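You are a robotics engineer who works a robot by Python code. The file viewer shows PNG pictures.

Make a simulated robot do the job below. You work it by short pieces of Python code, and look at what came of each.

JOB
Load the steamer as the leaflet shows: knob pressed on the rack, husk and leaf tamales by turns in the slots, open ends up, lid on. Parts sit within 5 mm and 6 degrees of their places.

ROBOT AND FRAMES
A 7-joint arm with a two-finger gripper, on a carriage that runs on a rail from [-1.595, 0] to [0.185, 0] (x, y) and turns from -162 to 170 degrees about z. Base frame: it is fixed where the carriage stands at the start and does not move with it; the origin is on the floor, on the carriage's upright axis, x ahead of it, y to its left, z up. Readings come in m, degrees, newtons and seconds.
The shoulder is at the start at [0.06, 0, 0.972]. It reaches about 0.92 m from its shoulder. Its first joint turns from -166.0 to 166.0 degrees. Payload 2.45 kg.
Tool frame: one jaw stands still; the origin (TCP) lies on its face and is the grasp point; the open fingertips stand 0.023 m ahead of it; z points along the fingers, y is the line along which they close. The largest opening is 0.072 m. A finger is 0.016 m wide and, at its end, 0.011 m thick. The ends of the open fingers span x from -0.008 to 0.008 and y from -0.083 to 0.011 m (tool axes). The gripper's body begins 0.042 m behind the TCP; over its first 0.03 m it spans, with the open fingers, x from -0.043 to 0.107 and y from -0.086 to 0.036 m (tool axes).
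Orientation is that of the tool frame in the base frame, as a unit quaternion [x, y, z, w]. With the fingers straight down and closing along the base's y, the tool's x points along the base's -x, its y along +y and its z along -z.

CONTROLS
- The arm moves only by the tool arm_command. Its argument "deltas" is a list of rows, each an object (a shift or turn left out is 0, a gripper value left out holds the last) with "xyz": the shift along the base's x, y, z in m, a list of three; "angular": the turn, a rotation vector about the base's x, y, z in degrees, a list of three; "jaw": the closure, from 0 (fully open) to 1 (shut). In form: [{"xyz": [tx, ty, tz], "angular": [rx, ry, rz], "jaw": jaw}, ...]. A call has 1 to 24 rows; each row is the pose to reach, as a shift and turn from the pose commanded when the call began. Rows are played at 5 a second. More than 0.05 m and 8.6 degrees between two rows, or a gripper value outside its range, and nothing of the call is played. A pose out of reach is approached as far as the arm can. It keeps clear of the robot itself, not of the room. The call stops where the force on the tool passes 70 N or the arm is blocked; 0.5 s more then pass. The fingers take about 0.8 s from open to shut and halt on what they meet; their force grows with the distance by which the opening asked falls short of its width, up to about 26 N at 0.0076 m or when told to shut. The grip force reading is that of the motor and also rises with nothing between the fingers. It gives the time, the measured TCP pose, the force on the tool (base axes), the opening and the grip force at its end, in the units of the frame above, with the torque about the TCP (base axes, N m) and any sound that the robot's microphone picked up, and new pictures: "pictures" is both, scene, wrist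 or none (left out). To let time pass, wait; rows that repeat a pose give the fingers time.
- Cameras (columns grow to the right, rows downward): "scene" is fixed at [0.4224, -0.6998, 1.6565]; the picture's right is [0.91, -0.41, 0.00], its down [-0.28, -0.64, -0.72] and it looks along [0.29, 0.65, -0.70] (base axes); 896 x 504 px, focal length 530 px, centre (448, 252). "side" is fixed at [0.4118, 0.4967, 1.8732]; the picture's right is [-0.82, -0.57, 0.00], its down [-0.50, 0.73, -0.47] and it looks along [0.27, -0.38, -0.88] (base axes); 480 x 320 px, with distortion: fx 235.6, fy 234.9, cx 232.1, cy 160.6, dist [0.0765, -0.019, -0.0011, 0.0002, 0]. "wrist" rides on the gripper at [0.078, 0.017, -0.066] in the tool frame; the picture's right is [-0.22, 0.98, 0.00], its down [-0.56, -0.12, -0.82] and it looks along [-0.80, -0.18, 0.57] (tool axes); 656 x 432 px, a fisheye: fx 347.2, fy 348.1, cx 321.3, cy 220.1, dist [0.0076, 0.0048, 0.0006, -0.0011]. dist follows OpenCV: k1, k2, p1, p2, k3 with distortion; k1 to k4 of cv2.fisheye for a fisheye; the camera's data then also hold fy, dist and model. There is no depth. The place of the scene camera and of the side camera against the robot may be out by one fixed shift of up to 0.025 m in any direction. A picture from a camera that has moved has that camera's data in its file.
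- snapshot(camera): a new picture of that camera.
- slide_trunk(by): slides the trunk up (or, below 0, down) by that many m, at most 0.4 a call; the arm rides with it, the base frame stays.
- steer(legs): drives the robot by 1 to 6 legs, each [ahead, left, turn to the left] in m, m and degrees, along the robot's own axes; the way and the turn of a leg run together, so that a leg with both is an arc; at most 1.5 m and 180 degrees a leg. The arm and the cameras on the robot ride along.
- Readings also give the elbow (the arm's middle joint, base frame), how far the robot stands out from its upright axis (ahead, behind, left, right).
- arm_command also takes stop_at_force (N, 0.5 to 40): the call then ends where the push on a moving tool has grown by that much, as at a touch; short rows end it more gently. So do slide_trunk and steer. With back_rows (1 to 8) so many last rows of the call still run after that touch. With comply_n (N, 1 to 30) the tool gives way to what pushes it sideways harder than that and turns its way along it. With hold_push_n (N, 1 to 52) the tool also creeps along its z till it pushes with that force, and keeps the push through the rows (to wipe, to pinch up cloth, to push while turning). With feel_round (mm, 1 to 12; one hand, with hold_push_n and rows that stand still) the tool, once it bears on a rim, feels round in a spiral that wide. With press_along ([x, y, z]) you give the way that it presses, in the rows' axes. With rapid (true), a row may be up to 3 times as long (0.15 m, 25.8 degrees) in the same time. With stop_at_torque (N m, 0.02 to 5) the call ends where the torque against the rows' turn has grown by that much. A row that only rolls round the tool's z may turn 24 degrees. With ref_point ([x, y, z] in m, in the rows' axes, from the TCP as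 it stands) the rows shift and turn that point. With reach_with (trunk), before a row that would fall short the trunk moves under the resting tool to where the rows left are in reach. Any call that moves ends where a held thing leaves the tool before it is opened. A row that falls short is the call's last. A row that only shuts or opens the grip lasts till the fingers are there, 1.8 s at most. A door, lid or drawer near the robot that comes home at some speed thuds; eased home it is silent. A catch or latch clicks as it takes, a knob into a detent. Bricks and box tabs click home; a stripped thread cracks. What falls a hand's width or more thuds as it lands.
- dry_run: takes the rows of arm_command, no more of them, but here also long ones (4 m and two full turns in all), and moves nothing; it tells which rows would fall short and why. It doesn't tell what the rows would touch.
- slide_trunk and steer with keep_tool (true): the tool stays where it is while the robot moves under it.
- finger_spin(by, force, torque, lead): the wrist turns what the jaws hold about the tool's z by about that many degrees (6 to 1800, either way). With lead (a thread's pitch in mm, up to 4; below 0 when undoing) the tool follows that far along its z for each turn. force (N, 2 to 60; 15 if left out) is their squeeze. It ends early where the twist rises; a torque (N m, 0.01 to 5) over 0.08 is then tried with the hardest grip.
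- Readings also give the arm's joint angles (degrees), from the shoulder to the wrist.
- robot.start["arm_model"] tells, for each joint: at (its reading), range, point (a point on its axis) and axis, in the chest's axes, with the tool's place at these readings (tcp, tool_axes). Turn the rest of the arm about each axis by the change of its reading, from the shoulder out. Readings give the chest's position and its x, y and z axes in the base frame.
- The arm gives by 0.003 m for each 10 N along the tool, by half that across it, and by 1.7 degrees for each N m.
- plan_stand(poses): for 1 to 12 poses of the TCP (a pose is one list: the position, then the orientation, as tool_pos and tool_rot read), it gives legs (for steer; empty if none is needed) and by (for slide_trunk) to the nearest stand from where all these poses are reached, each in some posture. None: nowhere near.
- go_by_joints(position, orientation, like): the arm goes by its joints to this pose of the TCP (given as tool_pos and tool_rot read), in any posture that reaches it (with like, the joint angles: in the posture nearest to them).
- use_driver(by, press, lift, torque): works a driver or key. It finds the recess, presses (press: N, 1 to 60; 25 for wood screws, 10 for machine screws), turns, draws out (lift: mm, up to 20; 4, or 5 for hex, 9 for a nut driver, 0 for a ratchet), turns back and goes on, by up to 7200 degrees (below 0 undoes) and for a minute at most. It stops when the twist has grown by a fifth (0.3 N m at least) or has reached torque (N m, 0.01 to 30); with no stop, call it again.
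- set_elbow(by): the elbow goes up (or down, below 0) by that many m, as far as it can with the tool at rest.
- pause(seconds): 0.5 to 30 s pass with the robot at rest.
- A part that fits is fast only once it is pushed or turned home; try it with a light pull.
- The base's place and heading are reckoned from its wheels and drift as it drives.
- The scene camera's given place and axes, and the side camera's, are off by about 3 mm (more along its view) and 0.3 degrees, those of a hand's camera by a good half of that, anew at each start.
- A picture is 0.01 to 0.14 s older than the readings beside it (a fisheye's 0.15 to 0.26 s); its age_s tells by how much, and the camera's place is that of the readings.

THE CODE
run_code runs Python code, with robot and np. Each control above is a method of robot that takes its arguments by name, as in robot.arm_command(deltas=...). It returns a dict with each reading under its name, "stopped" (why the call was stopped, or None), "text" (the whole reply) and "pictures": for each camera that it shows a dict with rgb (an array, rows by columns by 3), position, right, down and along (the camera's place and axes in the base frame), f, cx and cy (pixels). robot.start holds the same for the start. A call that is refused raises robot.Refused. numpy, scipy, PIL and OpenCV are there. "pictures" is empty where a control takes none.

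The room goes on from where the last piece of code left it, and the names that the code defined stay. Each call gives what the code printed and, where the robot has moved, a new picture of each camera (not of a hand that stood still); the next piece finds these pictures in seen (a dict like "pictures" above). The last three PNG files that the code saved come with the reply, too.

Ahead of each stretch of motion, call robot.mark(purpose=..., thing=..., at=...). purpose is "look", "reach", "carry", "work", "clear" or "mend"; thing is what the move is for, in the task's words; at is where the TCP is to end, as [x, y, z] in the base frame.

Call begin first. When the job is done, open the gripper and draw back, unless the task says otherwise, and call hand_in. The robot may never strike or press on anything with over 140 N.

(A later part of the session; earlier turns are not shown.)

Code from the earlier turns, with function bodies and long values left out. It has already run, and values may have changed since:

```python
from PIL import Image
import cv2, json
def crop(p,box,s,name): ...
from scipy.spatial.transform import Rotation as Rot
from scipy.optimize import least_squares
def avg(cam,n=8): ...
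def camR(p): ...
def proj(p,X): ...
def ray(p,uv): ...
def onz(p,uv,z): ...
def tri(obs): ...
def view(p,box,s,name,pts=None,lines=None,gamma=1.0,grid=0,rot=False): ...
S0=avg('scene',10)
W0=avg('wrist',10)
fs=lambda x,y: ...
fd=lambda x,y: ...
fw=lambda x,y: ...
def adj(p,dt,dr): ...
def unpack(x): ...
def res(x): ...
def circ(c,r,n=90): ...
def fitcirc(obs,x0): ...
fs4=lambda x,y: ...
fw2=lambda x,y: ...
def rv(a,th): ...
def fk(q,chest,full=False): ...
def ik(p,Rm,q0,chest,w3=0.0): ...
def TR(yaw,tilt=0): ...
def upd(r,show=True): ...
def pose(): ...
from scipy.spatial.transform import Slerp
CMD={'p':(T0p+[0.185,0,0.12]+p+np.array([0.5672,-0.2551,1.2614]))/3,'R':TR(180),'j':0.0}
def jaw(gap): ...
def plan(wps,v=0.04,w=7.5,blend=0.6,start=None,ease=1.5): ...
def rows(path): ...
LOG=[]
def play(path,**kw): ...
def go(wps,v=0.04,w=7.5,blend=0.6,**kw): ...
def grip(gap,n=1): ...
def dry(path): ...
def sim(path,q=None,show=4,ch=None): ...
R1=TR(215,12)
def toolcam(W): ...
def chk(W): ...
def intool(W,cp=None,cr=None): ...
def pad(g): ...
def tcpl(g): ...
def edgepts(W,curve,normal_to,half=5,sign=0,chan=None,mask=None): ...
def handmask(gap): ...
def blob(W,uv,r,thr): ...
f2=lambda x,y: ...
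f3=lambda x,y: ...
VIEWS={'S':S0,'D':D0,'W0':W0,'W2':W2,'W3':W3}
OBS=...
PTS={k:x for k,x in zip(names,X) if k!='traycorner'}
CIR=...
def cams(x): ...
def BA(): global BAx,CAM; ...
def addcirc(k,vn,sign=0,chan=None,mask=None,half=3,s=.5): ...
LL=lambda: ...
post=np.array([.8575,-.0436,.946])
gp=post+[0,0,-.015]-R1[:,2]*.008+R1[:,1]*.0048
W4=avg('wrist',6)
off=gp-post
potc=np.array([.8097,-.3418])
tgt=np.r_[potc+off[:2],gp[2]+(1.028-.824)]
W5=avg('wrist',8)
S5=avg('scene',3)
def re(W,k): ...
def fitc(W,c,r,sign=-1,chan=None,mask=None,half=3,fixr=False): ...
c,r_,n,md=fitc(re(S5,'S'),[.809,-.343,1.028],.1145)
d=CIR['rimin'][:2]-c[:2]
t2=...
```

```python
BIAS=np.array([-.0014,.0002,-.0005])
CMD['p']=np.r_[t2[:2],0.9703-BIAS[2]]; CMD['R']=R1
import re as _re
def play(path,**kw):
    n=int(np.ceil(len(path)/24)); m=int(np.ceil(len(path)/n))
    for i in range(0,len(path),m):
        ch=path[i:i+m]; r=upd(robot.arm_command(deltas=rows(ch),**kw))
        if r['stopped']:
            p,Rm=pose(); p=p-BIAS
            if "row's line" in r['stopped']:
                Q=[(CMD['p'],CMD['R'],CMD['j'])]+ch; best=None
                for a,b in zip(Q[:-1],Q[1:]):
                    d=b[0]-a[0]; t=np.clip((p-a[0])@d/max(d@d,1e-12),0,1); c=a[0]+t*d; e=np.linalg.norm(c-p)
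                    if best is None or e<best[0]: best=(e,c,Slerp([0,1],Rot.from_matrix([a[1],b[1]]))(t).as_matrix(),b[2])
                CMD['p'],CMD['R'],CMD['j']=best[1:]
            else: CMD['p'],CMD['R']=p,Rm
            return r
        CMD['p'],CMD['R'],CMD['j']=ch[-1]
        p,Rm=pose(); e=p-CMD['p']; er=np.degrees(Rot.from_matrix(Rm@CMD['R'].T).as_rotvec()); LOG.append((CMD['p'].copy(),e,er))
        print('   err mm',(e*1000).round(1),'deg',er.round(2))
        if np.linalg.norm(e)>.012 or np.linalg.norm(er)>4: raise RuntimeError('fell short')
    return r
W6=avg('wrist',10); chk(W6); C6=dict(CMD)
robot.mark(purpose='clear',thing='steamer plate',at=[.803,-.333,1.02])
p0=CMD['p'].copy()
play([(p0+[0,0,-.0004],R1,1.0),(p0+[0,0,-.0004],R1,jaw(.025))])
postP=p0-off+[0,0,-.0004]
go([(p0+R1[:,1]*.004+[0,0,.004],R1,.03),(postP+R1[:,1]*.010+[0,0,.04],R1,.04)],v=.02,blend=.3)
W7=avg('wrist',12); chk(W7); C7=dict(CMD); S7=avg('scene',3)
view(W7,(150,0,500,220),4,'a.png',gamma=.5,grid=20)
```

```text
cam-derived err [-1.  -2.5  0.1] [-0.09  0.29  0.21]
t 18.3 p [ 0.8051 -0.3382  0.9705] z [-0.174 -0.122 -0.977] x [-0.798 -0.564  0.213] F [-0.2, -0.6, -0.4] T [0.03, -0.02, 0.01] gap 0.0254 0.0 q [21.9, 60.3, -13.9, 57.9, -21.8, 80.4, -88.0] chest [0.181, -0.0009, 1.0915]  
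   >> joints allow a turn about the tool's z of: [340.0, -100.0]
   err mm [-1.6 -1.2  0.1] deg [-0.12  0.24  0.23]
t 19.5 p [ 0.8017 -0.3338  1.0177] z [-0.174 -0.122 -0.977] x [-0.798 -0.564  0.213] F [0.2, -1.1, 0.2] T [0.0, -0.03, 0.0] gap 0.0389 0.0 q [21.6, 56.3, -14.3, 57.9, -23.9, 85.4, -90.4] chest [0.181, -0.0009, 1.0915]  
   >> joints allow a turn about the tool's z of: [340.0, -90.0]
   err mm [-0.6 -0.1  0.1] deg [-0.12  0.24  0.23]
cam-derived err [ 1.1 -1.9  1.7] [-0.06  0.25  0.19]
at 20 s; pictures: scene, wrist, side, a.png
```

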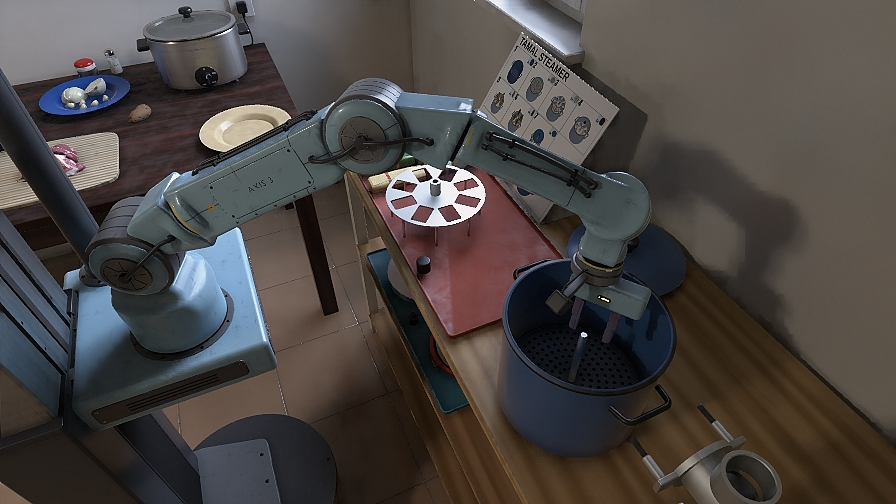

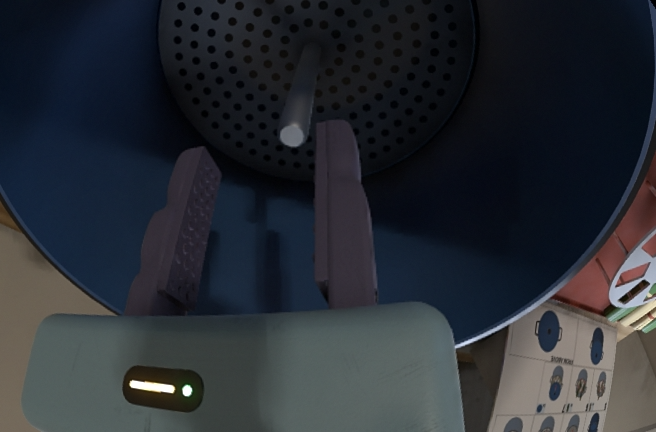

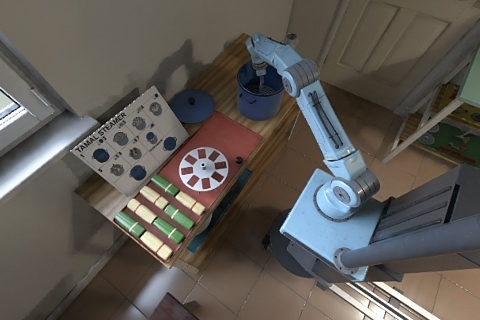

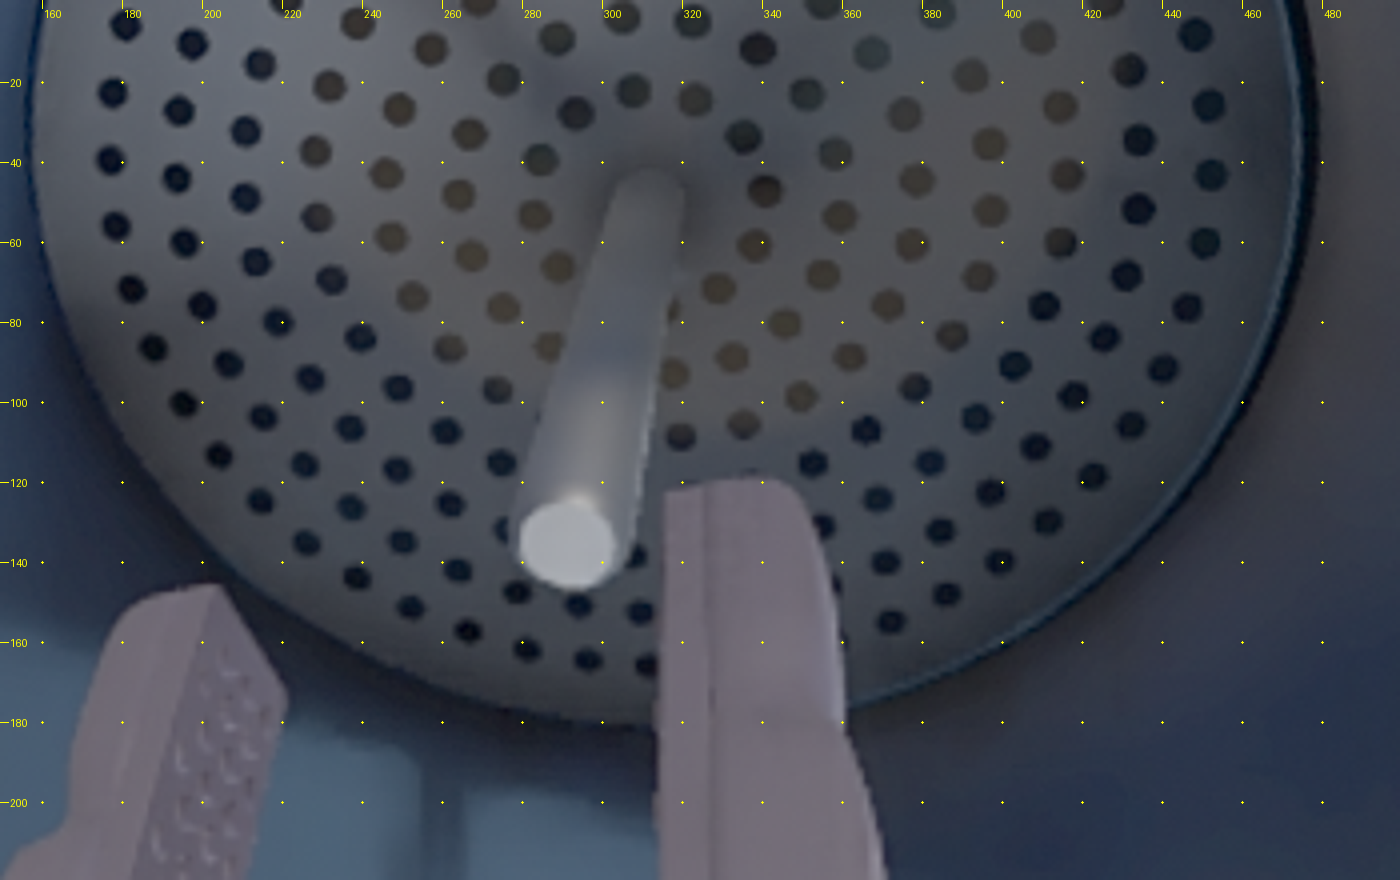

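```python
VIEWS['W7']=W7; VIEWS['W5']=W5; D7=avg('side',3)
CAM['W7']=W7; CAM['W5']=W5
PTS['post2']=np.array([.808,-.343,.979])
OBS+=[('post2','W7',blob(W7,(291,135),16,100),.3),('post2','S',blob(S7,(583,335),6,170),.4),('hubtop','W5',f3(1288,421),.6),('knobtop','W5',f3(1227,180),.6),('leafknob','W5',f3(1058,542),.6)]
addcirc('rimin','W7',1,[.6,.4,0],handmask(.039),half=6)
BA()
c,r_,n,md=fitc(CAM['W7'],[.808,-.343,.857],.1145,mask=handmask(.039),chan=[3,1,0]); print(c,r_,n,md)
def ortho(W,c,z,half,px,gamma=1.,lines=None):
    n=int(2*half/px); g=(np.arange(n)-n/2+.5)*px
    XX=np.stack(np.broadcast_arrays(c[0]-g[:,None],c[1]-g[None,:],np.full((n,n),z)),-1)  # up=+x, left=+y
    uv=proj(W,XX).astype(np.float32); a=(255*(W['rgbf']/255)**gamma).astype(np.float32)
    im=cv2.remap(a,uv[...,0],uv[...,1],cv2.INTER_CUBIC).clip(0,255).astype(np.uint8)
    for l in lines or []:
        l=np.array(l); q=np.c_[(c[1]-l[:,1])/px+n/2-.5,(c[0]-l[:,0])/px+n/2-.5]; cv2.polylines(im,[(q*16).astype(np.int32)],False,(0,255,0),1,cv2.LINE_AA,4)
    return im
def slot(c,ang,r0,r1,w,n=1):
    a=np.radians(ang); u=np.array([np.cos(a),np.sin(a),0]); v=np.array([-u[1],u[0],0])
    return np.array([np.array(c)+u*r+v*t for r,t in((r0,-w/2),(r1,-w/2),(r1,w/2),(r0,w/2),(r0,-w/2))])
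rc=np.r_[PTS['hubtop'][:2],.8915]
SL=[slot(rc,k*45,.053,.101,.034) for k in range(8)]
Image.fromarray(np.hstack([ortho(CAM[k],rc,.8915,.125,.0004,lines=SL) for k in('S','W2','W3')])).save('a.png')
pc=CIR['rimin']
HL=[[pc[:3]+[-.06,s*.152,0],pc[:3]+[.06,s*.152,0]] for s in(-1,1)]+[[pc[:3]+[0,-.17,0],pc[:3]+[0,.17,0]]]
Image.fromarray(np.hstack([ortho(CAM[k],pc,.99,.18,.0006,.6,lines=HL) for k in('S','W2','W5')])).save('b.png')
```

```text
rimin W7 38 0.003997133014126006 0.0013104820372068923
cost 67.43727358031472
[[-1.5, -2.4, -19.4], [0.3, 0.5, -0.3], [-8.0, 2.5, -5.9], [-0.3, -0.6, 0.2], [-4.2, 1.0, -0.9], [-0.6, -0.4, -0.2], [2.7, 1.0, -0.8], [0.3, -0.7, 1.2], [-1.7, -0.1, 0.3], [-0.2, -0.0, 0.7], [0.5, -0.7, 0.8], [0.0, -0.4, -0.3], [-2.0, -0.1, 0.5], [-0.1, 0.2, -0.9], [-1.8, 1.9, 0.2], [0.3, 0.3, 0.2], [6.8, -0.4, -1.8]]
posttop [ 0.8583 -0.0455  0.9471]
postbase [ 0.8577 -0.0471  0.8255]
hubtop [0.7878 0.1737 0.9216]
knobtop [0.695  0.0242 0.8479]
leafBR [0.9931 0.0452 0.8248]
leafknob [1.0189 0.1539 0.8618]
leafTR [1.1446 0.0417 1.083 ]
lidknob [ 1.1054 -0.1227  0.8713]
post2 [ 0.8113 -0.3442  0.9791]
plate [ 0.8586 -0.0469  0.8252  0.1146]
rack [0.7876 0.1733 0.8896 0.1127]
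rimin [ 0.8094 -0.3439  1.0216  0.1178]
[ 0.8097 -0.3456  0.857 ] 0.11499289024337887 77 0.11865635967000382
at 20 s; pictures: a.png, b.png
```

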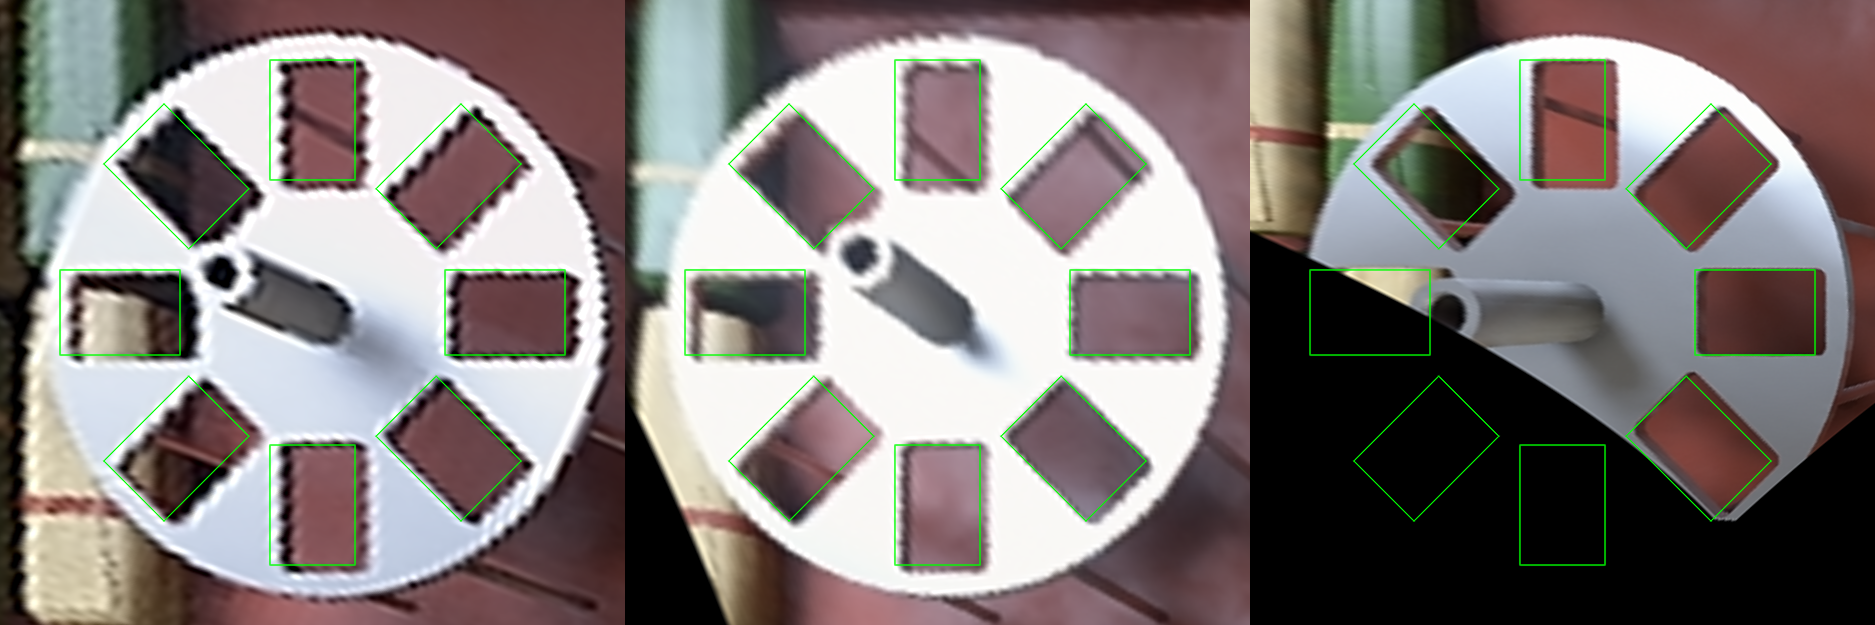

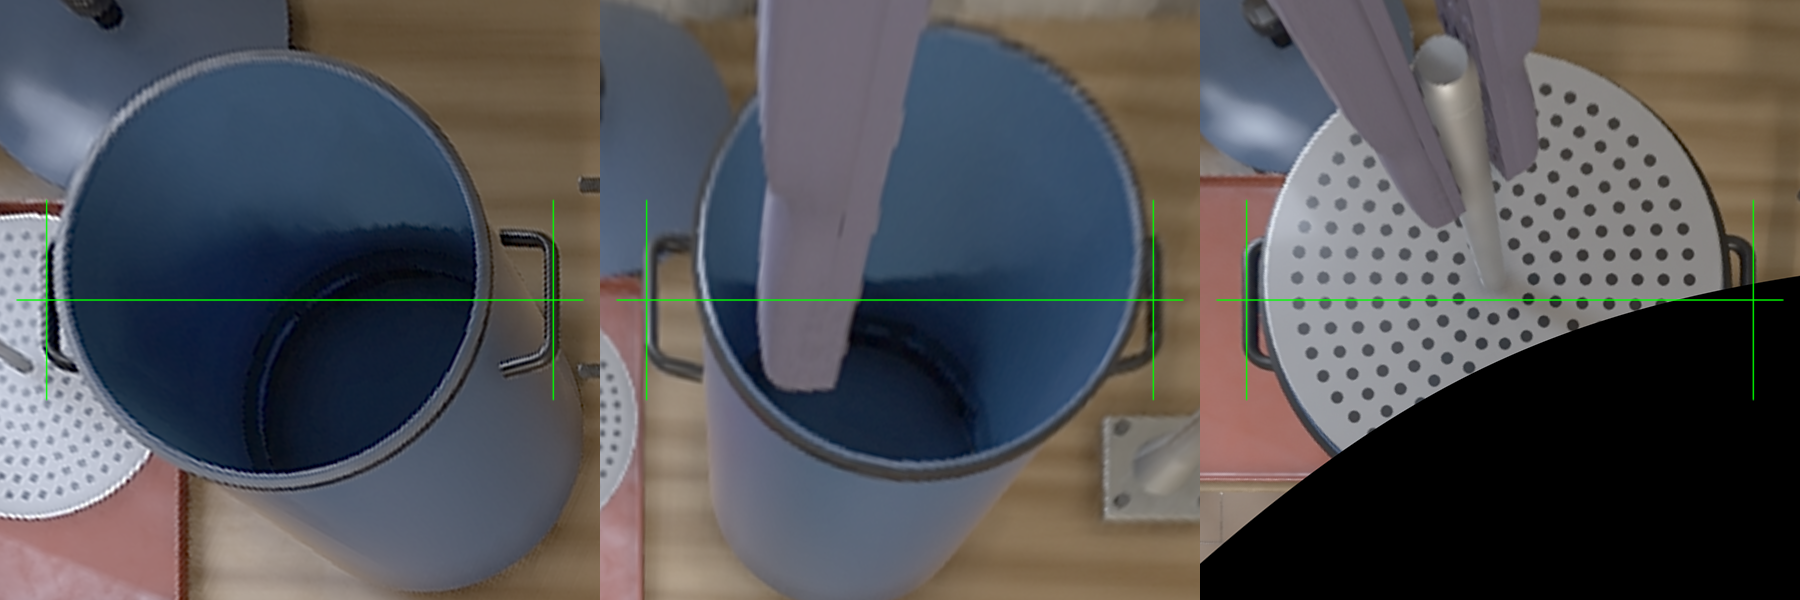

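```python
hub=np.array([.7876,.1750,.9212])
pre=hub+R1[:,1]*0.016+[0,0,.04]
robot.mark(purpose='reach',thing='rack',at=[.781,.184,.917])
go([(CMD['p']+[0,.01,.05],),([.795,-.17,1.085],),(pre+[0,-.03,.05],R1,.045),(pre,R1,.045)])
W8=avg('wrist',12); chk(W8); C8=dict(CMD)
view(W8,(0,0,656,432),2,'a.png',gamma=.8,pts=[PTS['hubtop']],grid=50)
```

```text
t 23.4 p [0.7781 0.1877 0.9615] z [-0.172 -0.123 -0.977] x [-0.8   -0.562  0.211] F [-0.3, -0.1, 0.4] T [0.0, 0.01, -0.03] gap 0.0448 0.1 q [-25.7, 50.5, -9.1, 80.9, -15.7, 71.5, -38.2] chest [0.1809, -0.0009, 1.0913]  
   >> joints allow a turn about the tool's z of: [310.0, -160.0]
   err mm [-0.3 -0.4  0.3] deg [-0.21  0.1   0.13]
cam-derived err [ 0.9 -0.3  0.5] [-0.26  0.27  0.27]
at 23 s; pictures: scene, wrist, side, a.png
```

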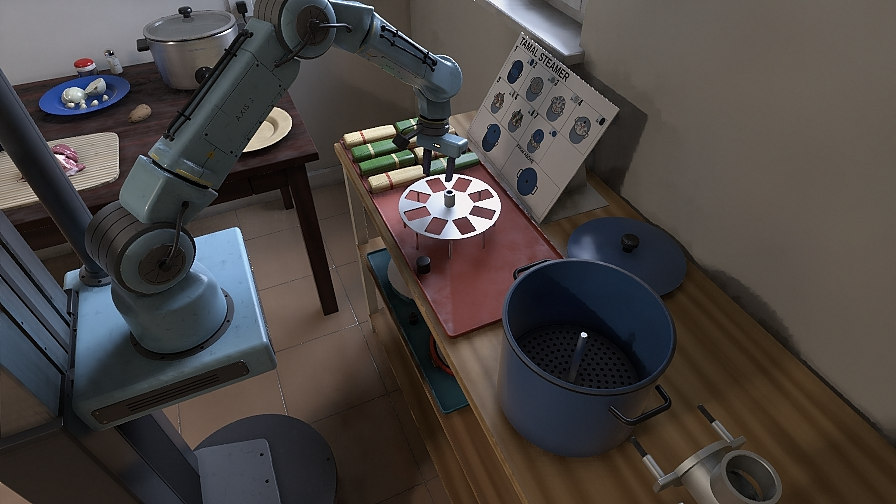

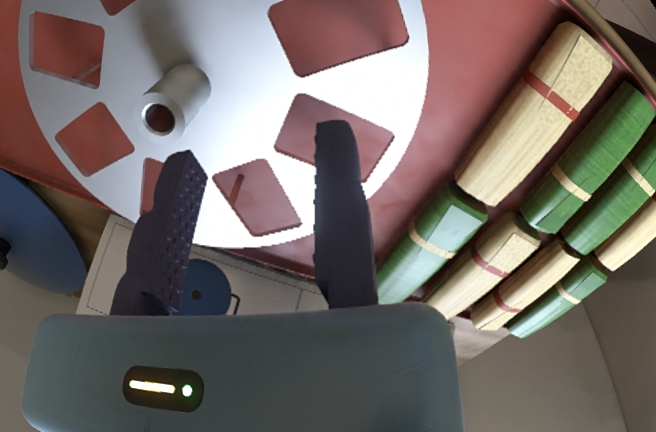

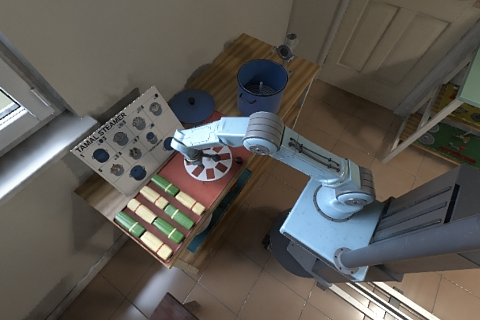

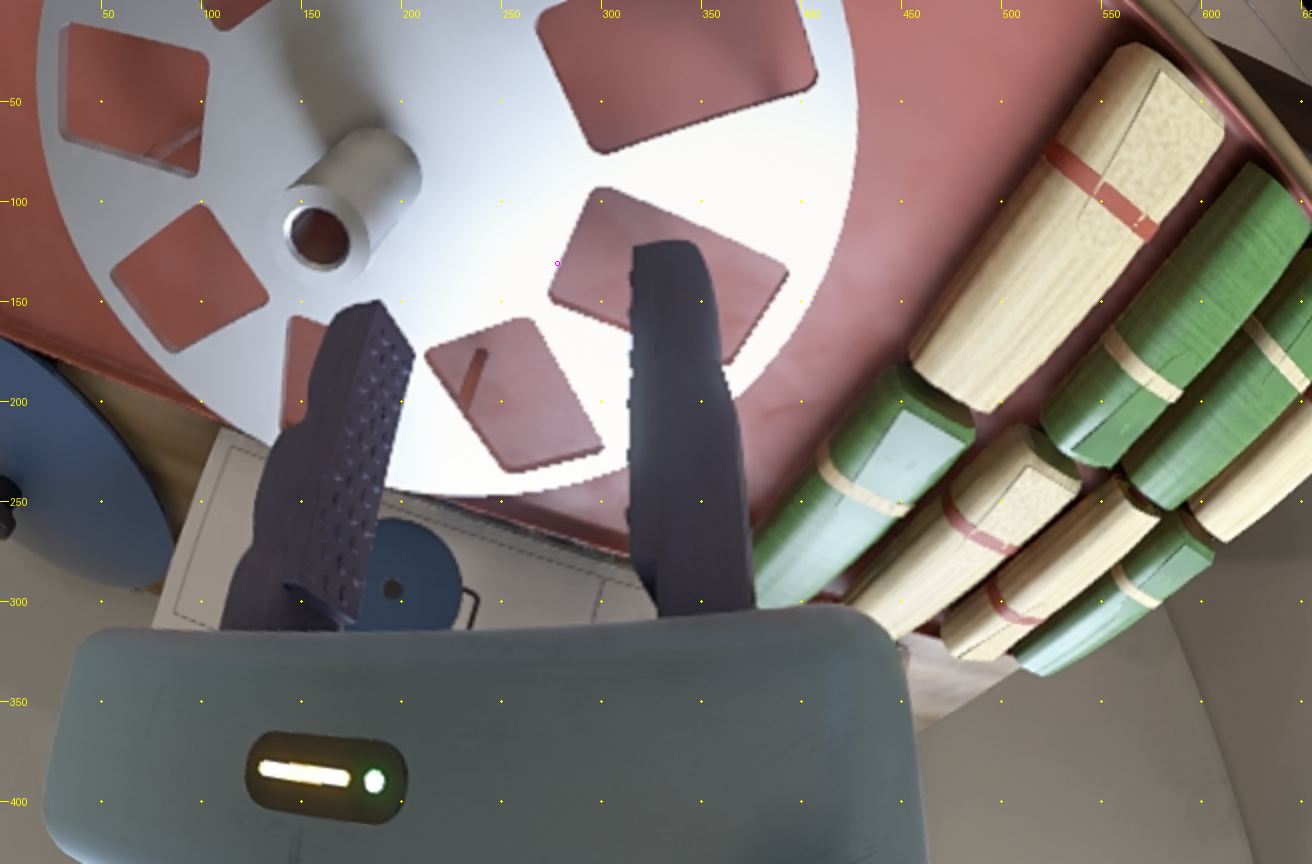

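```python
S8=avg('scene',4); D8=avg('side',4)
df=np.abs(S8['rgbf']-S7['rgbf']*S8['rgbf'].mean()/S7['rgbf'].mean()).clip(0,60)*4
Image.fromarray(df[60:480,310:760].astype(np.uint8)).resize((900,840)).save('b.png')
def wc(W):
    Rt=toolcam(W)[1]; return adj(W,Rt@BAx[15:18],Rt@BAx[18:21])
def slotedges(c,ang,r0=.049,r1=.101,w=.034,ks=range(8)):
    out=[]
    for k in ks:
        a=slot(c,ang+45*k,r0,r1,w); b=slot(c,ang+45*k,r0-.002,r1+.002,w+.004)
        for i in range(4):
            t=np.linspace(.15,.85,8)[:,None]; out.append((k,i,a[i]+(a[i+1]-a[i])*t,b[i]+(b[i+1]-b[i])*t))
    return out
def fitrack(W,c,ang,mask=None,half=5,chan=[0,.5,.5],fixz=False,dims=(.049,.101,.034),freed=False,ks=range(8),its=3):
    x=np.r_[c,ang,dims]
    for it in range(its):
        E=[(k,i,edgepts(W,a,b,half if it<2 else min(half,3),1,chan,mask)) for k,i,a,b in slotedges(x[:3],x[3],*x[4:],ks=ks)]; E=[e for e in E if len(e[2])]
        def rs(y):
            r=[]
            for k,i,e in E:
                a=np.radians(y[3]+45*k); Q=onz(W,e,y[2])-y[:3]; u=Q@[np.cos(a),np.sin(a),0]; v=Q@[-np.sin(a),np.cos(a),0]
                r.append([v+y[6]/2,u-y[5],v-y[6]/2,u-y[4]][i]*3000)
            return np.concatenate(r)
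        fr=[0,1,3]+([] if fixz else [2])+([4,5,6] if freed else [])
        def rs2(z): y=x.copy(); y[fr]=z; return rs(y)
        s=least_squares(rs2,x[fr],loss='soft_l1' if it==0 else 'cauchy'); x[fr]=s.x
    return x,len(s.fun),np.median(np.abs(s.fun))/3
h8=onz(wc(W8),np.array(f3(320,238)),.9216); print(h8)
x,n,md=fitrack(wc(W8),np.r_[h8[:2],.889],0,handmask(.045),half=8); print(x,n,md)
x2=fitrack(wc(W8),np.r_[x[:2],.889],x[3],handmask(.045),fixz=True,freed=True); print(x2)
print(fitrack(re(S8,'S'),np.r_[x[:2],.889],x[3],half=2,fixz=True))
SL=[slot(x[:3],x[3]+k*45,*x[4:]) for k in range(8)]
Image.fromarray(np.hstack([ortho(W,x,x[2],.125,.0004,lines=SL) for W in(re(S8,'S'),wc(W8))])).save('a.png')
view(W8,(120,50,230,160),8,'c.png',grid=10)
```

```text
[0.8015 0.1245 0.9216]
[ 0.7974  0.126   0.8951 -0.759   0.049   0.101   0.034 ] 135 0.244899917113954
(array([ 0.8006,  0.1241,  0.889 , -0.6525,  0.0511,  0.105 ,  0.0364]), 134, np.float64(0.13385648535327832))
(array([ 0.7999,  0.1231,  0.889 , -0.8164,  0.049 ,  0.101 ,  0.034 ]), 256, np.float64(1.073291926593136))
at 23 s; pictures: b.png, a.png, c.png
```

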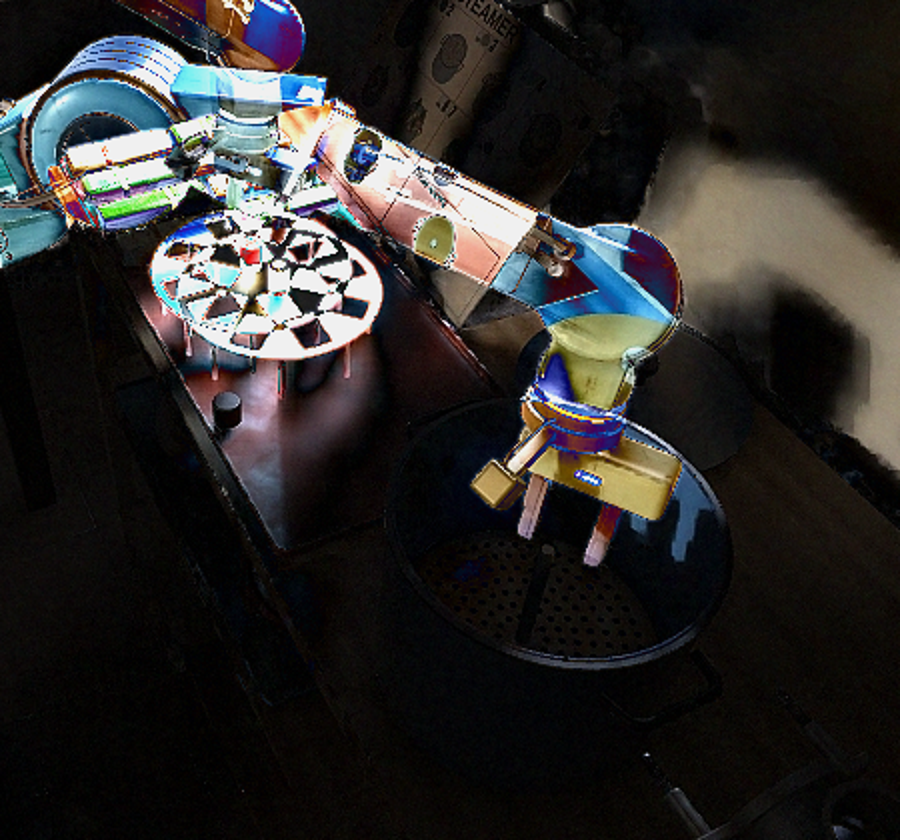

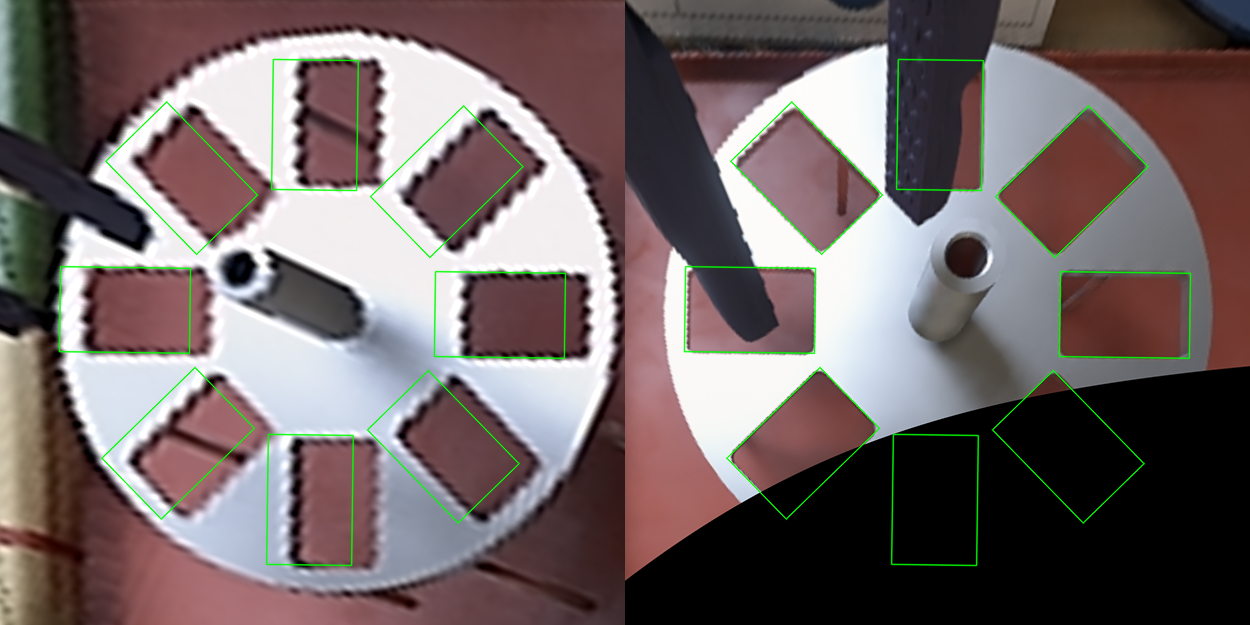

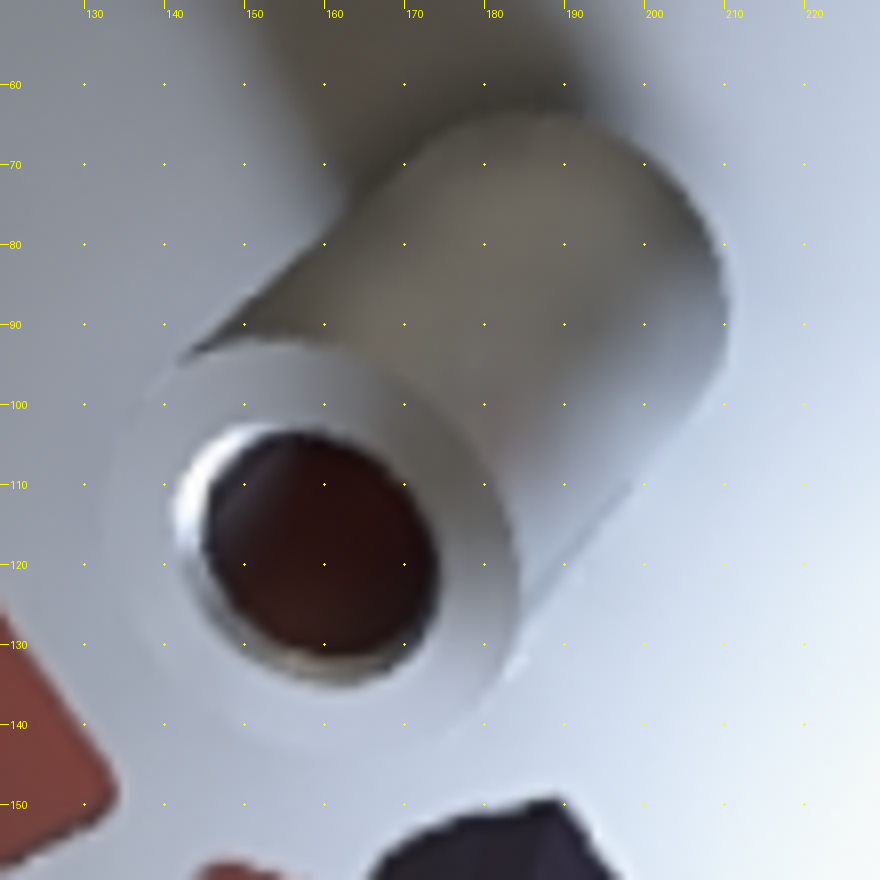

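```python
hub=np.array([.8008,.1248,.9216])
gh=np.r_[hub[:2],.911]-R1[:,2]*.008+R1[:,1]*.0113
robot.mark(purpose='reach',thing='rack',at=[float(a) for a in gh])
go([(np.r_[gh[:2],.956]+R1[:,1]*.005,R1,.045),(gh+[0,0,.012]+R1[:,1]*.003,R1,.04),(gh,R1,.035)],v=.022,blend=.4)
W9a=avg('wrist',2); chk(W9a)
x=fitrack(wc(W9a),np.r_[hub[:2],.889],-.7,handmask(.035),fixz=True,dims=(.051,.105,.036)); print(x)
if np.linalg.norm(x[0][:2]-[.8006,.1241])<.003 and x[2]<.4:
    grip(0)
W9=avg('wrist',10); chk(W9); C9=dict(CMD)
print(fitrack(wc(W9),np.r_[hub[:2],.889],-.7,handmask(.024),fixz=True,freed=True,dims=(.051,.105,.036)))
view(intool(W9),(180,80,380,300),5,'a.png',lines=[pad(0),tcpl(0)],gamma=.7,grid=20)
```

```text
t 25.2 p [0.7941 0.1344 0.9188] z [-0.174 -0.122 -0.977] x [-0.799 -0.562  0.213] F [0.4, 0.9, 0.4] T [-0.01, 0.0, 0.02] gap 0.0346 0.0 q [-20.1, 54.2, -8.7, 81.5, -14.6, 65.8, -40.9] chest [0.181, -0.0009, 1.0913]  
   >> joints allow a turn about the tool's z of: [310.0, -160.0]
   err mm [-1.6 -0.6 -0. ] deg [-0.13  0.24  0.12]
cam-derived err [-0.4 -1.3  0.8] [-0.13  0.24  0.07]
(array([ 0.8016,  0.1235,  0.889 , -0.8288,  0.051 ,  0.105 ,  0.036 ]), 157, np.float64(0.21457571394651806))
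t 25.8 p [0.7941 0.1344 0.9189] z [-0.172 -0.121 -0.978] x [-0.8   -0.562  0.211] F [0.4, -1.1, -0.6] T [0.0, 0.03, 0.0] gap 0.0234 26.1 q [-20.1, 54.2, -8.8, 81.5, -14.6, 65.8, -40.9] chest [0.181, -0.0009, 1.0913]  
   >> mean force: [-0.15, 0.07, 0.21]
   >> joints allow a turn about the tool's z of: [310.0, -160.0]
   err mm [-1.6 -0.6  0.1] deg [-0.1   0.13  0.12]
cam-derived err [-0.3 -1.4  0.9] [-0.13  0.23  0.07]
(array([ 0.8017,  0.1235,  0.889 , -0.8152,  0.0512,  0.1053,  0.0364]), 157, np.float64(0.13612703784078237))
at 26 s; pictures: scene, wrist, side, a.png
```

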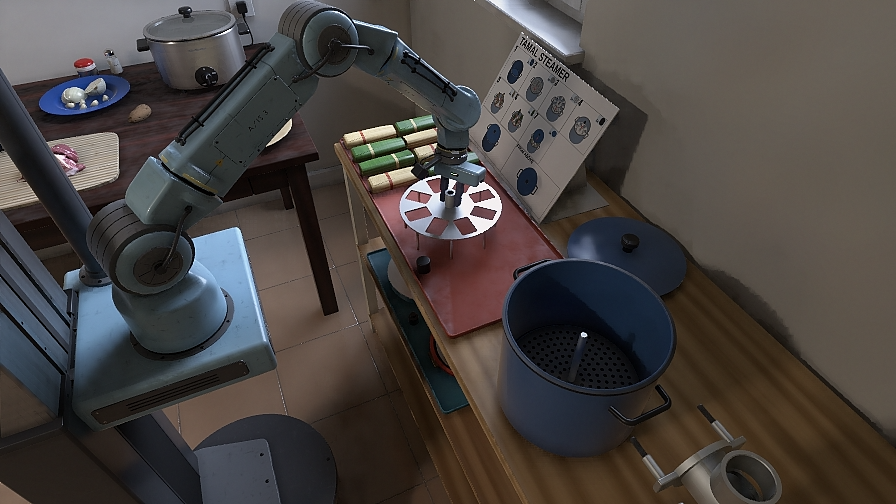

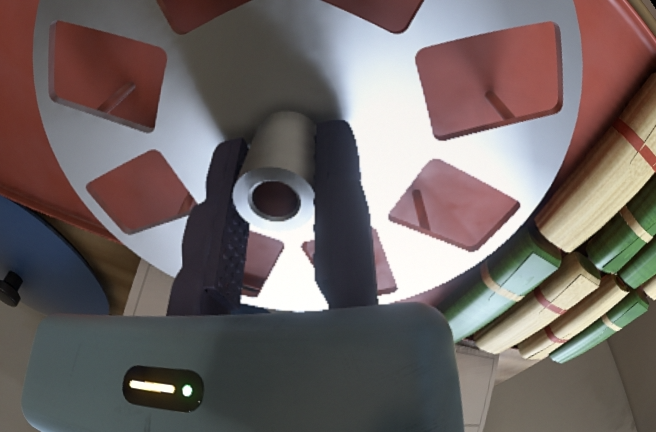

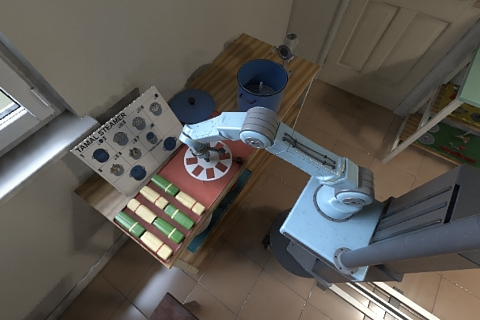

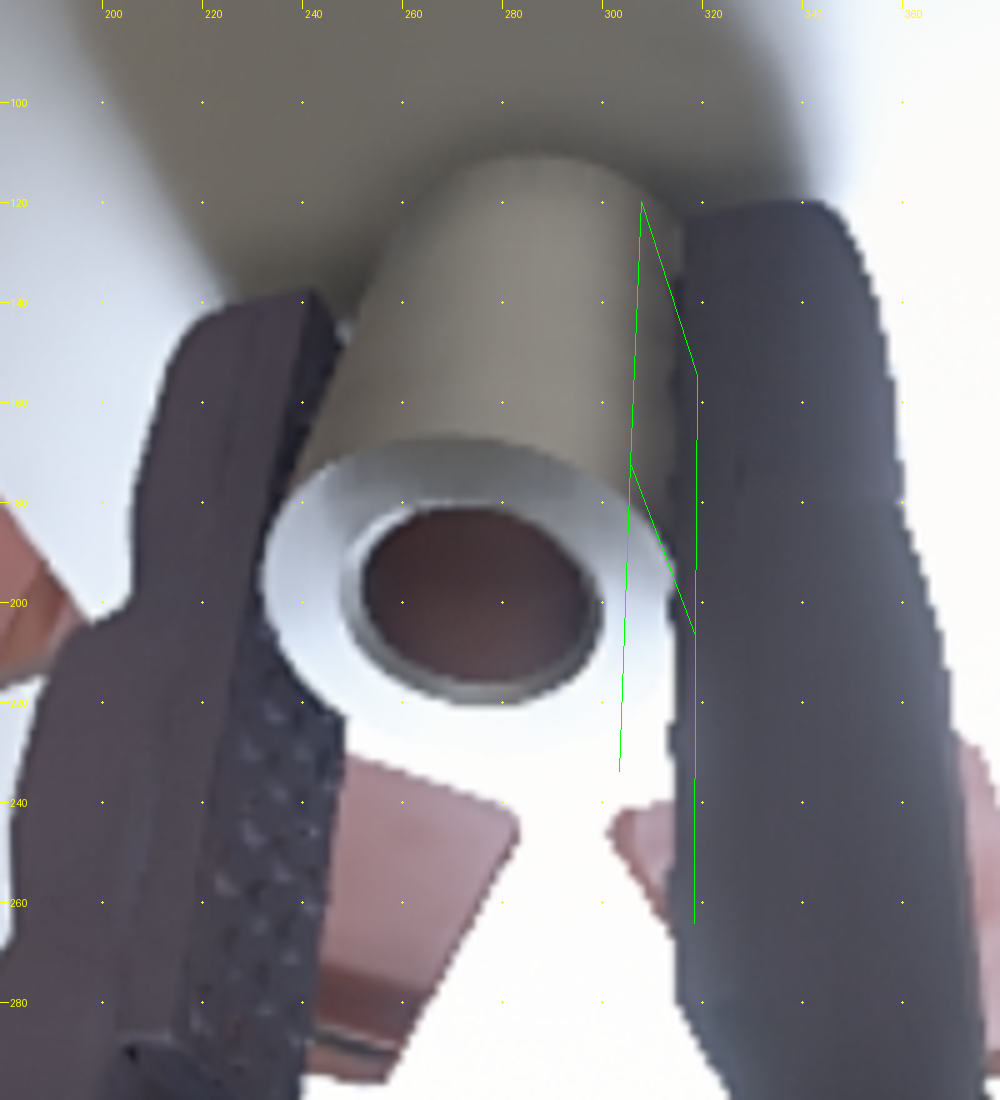

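```python
p7=onz(wc(W7),np.array(blob(W7,(291,135),16,100)),.979); print('post',p7,fitc(wc(W7),[.808,-.343,.857],.115,mask=handmask(.039),chan=[3,1,0]))
tp,tR=toolcam(W9); rel=tR.T@(np.array([.8017,.1235,.889])-tp); print(rel, onz(wc(W9),np.array([273.8,199.8]),.9216))
R2=TR(216.2,12)
Ract=Rot.from_rotvec(np.radians([-.08,.28,.2])).as_matrix()@R2
tg=np.r_[(p7-Ract@rel-[-.0009,-.0023,0])[:2],1.018]; print(tg)
robot.mark(purpose='carry',thing='rack',at=[float(tg[0]),float(tg[1]),.953])
go([(gh+[0,0,.04],),(gh+[0,-.06,.15],),([.80,-.08,1.142],R2),(np.r_[tg[:2]+[0,.008],1.145],),(np.r_[tg[:2],1.11],),(tg,)],v=.035,blend=.45)
W10=avg('wrist',10); chk(W10); S10=avg('scene',3)
print(fitrack(wc(W10),np.r_[p7[:2],toolcam(W10)[0][2]+(Ract@rel)[2]],.4,handmask(.024),fixz=True,freed=True,dims=(.051,.105,.036)))
view(W10,(0,0,656,330),2,'a.png',gamma=.6)
```

```text
post [ 0.8123 -0.3441  0.979 ] (array([ 0.8107, -0.3453,  0.857 ]), np.float64(0.11549018438879136), 77, np.float64(0.1065520501327688))
[-0.0059 -0.0119  0.0302] [0.8028 0.124  0.9216]
[ 0.8067 -0.3318  1.018 ]
t 30.5 p [ 0.8064 -0.3329  1.0247] z [-0.166 -0.134 -0.977] x [-0.79  -0.575  0.213] F [-2.7, -0.4, 15.3] T [-0.15, 0.17, -0.07] gap 0.0234 25.8 q [21.3, 56.2, -14.3, 56.8, -24.6, 86.1, -91.1] chest [0.1798, 0.0004, 1.0931]  
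   >> joints allow a turn about the tool's z of: [340.0, -90.0]
   err mm [-0.3 -1.1  6.7] deg [-0.63 -0.13 -0.03]
cam-derived err [-1.4 -1.6  8.2] [-0.6  -0.02 -0.07]
(array([ 0.8136, -0.3424,  0.9955, -0.5547,  0.0515,  0.1047,  0.0354]), 104, np.float64(0.49947011769029165))
at 31 s; pictures: scene, wrist, side, a.png
```

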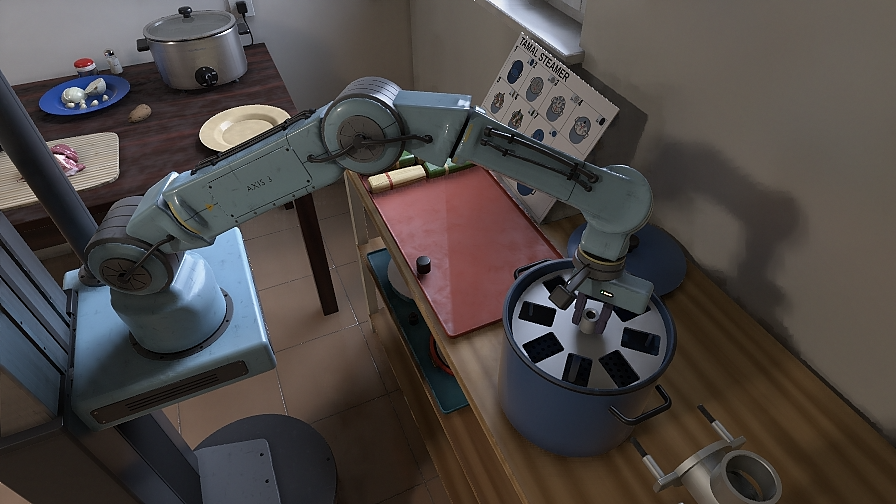

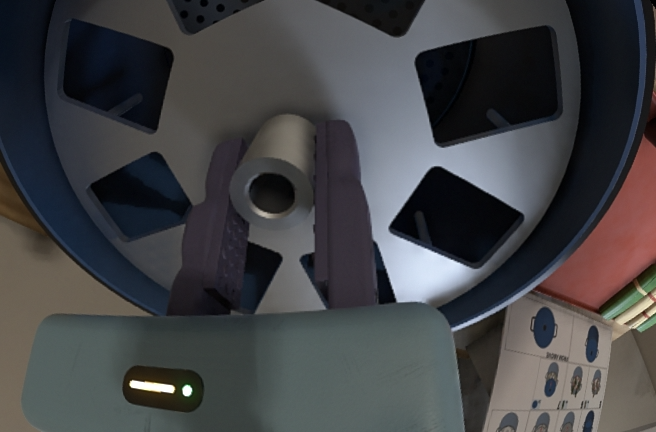

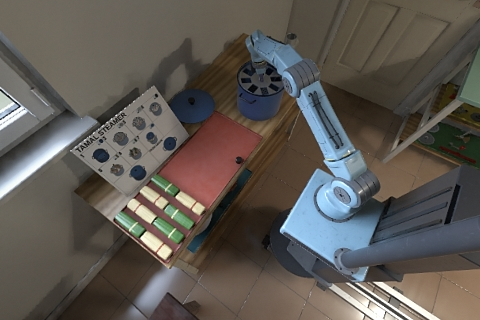

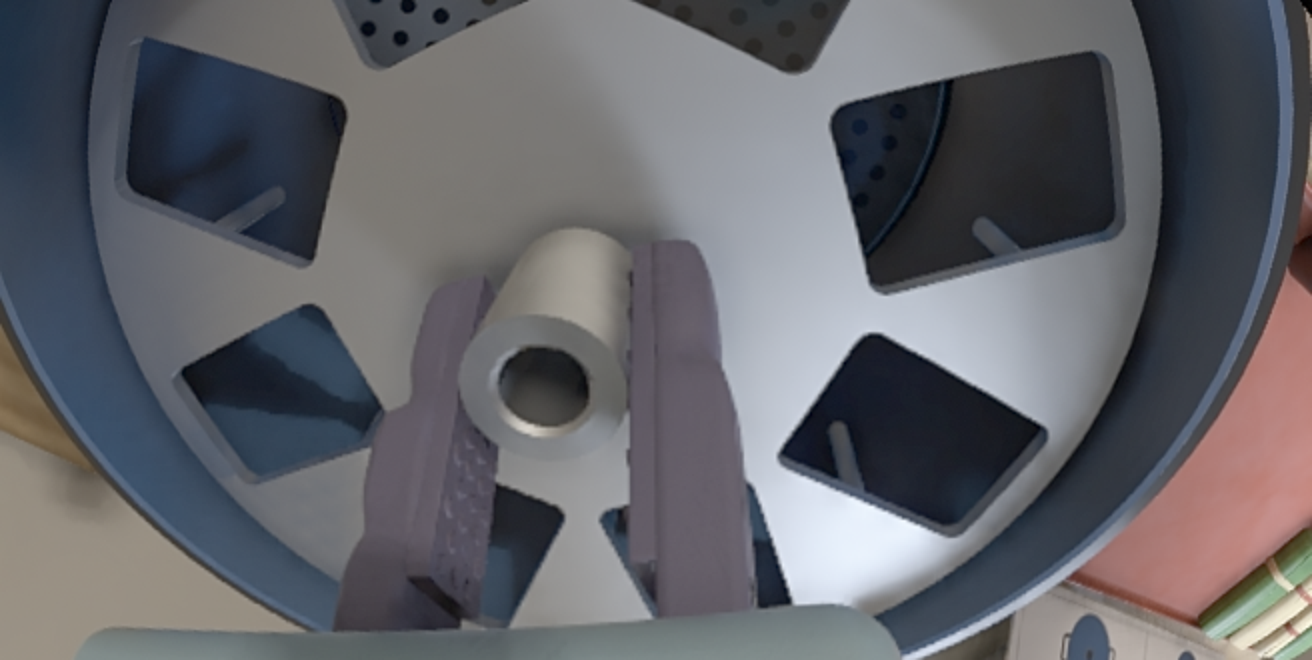

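```python
def local(W,c,Rm):
    q=dict(W); q['position']=Rm.T@(np.array(W['position'])-c)
    for k in('right','down','along'): q[k]=Rm.T@np.array(W[k])
    return q
def fitrack6(W,c,rv0,mask=None,halfs=(8,5,3,3),chan=[.3,.5,.5],dims=(.0512,.1052,.0363),rad=.1135,ks=range(8)):
    x=np.r_[c,np.radians(rv0)]
    for half in halfs:
        Wl=local(W,x[:3],Rot.from_rotvec(x[3:]).as_matrix())
        E=[(k,i,edgepts(Wl,a,b,half,1,chan,mask)) for k,i,a,b in slotedges([0,0,0],0,*dims,ks=ks) if (b.mean(0)-a.mean(0))@(Wl['position']-a.mean(0))>0]; E=[e for e in E if len(e[2])]
        O=edgepts(Wl,circ([0,0,0],rad,120),circ([0,0,0],rad*1.02,120),half,-1,[1.5,.5,0],mask)
        def rs(y):
            Wl=local(W,y[:3],Rot.from_rotvec(y[3:]).as_matrix()); r=[]
            for k,i,e in E:
                a=np.radians(45*k); Q=onz(Wl,e,0); u=Q@[np.cos(a),np.sin(a),0]; v=Q@[-np.sin(a),np.cos(a),0]
                r.append([v+dims[2]/2,u-dims[1],v-dims[2]/2,u-dims[0]][i]*3000)
            if len(O): r.append((np.linalg.norm(onz(Wl,O,0),axis=1)-rad)*2000)
            return np.concatenate(r)
        s=least_squares(rs,x,loss='soft_l1' if half>4 else 'cauchy',x_scale=[.001]*3+[.01]*3); x=s.x
    return x[:3],np.degrees(x[3:]),len(s.fun),np.median(np.abs(s.fun))/3
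def racklines(c,rvd,dims=(.0512,.1052,.0363)):
    Rm=Rot.from_rotvec(np.radians(rvd)).as_matrix()
    return [l@Rm.T+c for l in [slot([0,0,0],45*k,*dims) for k in range(8)]+[circ([0,0,0],.1135),circ([0,0,.033],.012)]]
a9=fitrack6(wc(W9),[.8017,.1235,.889],[0,0,-.8],handmask(.024)); print(a9)
a10=fitrack6(wc(W10),[.8136,-.3424,.9955],[2,-3,0.4],handmask(.024)); print(a10)
print('rim wrist',fitc(wc(W10),[.8094,-.3439,1.0216],.1178,1,[.6,.4,0],handmask(.024),half=6), fitc(wc(W7),[.8094,-.3439,1.0216],.1178,1,[.6,.4,0],handmask(.04),half=6))
for S in(S0,S8,S10): print('rim scene',fitc(re(S,'S'),[.8094,-.3439,1.0216],.1178,1,[.6,.4,0]))
view(wc(W10),(0,0,656,330),2,'a.png',gamma=.6,lines=racklines(*a10[:2])+LL()[2:])
view(re(S10,'S'),(490,230,690,410),6,'b.png',lines=racklines(*a10[:2])+LL()[2:],gamma=.7)
ims=[]
for W,b in((W0,(530,120,656,246)),(W5,(530,120,656,246))):
    view(W,b,6,'t.png'); ims.append(np.array(Image.open('t.png')))
Image.fromarray(np.hstack(ims)).save('c.png')
```

```text
(array([0.8012, 0.1236, 0.8898]), array([-0.1865, -0.1713, -0.9493]), 126, np.float64(0.10733793191609886))
(array([ 0.8127, -0.3427,  0.9972]), array([ 3.2369, -5.8225, -0.1244]), 128, np.float64(0.12415782791302028))
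rim wrist (array([ 0.8095, -0.343 ,  1.0216]), np.float64(0.11681225538811676), 56, np.float64(0.3815501629537976)) (array([ 0.8128, -0.3425,  1.0216]), np.float64(0.11950235694529912), 45, np.float64(0.43834522763573636))
rim scene (array([ 0.8092, -0.344 ,  1.0216]), np.float64(0.11790044934342483), 160, np.float64(0.2778280107275377))
rim scene (array([ 0.8092, -0.344 ,  1.0216]), np.float64(0.11797248988032416), 160, np.float64(0.2616723678435795))
rim scene (array([ 0.8099, -0.3436,  1.0216]), np.float64(0.1180164867168549), 134, np.float64(0.6239538980517823))
at 31 s; pictures: b.png, t.png, c.png
```

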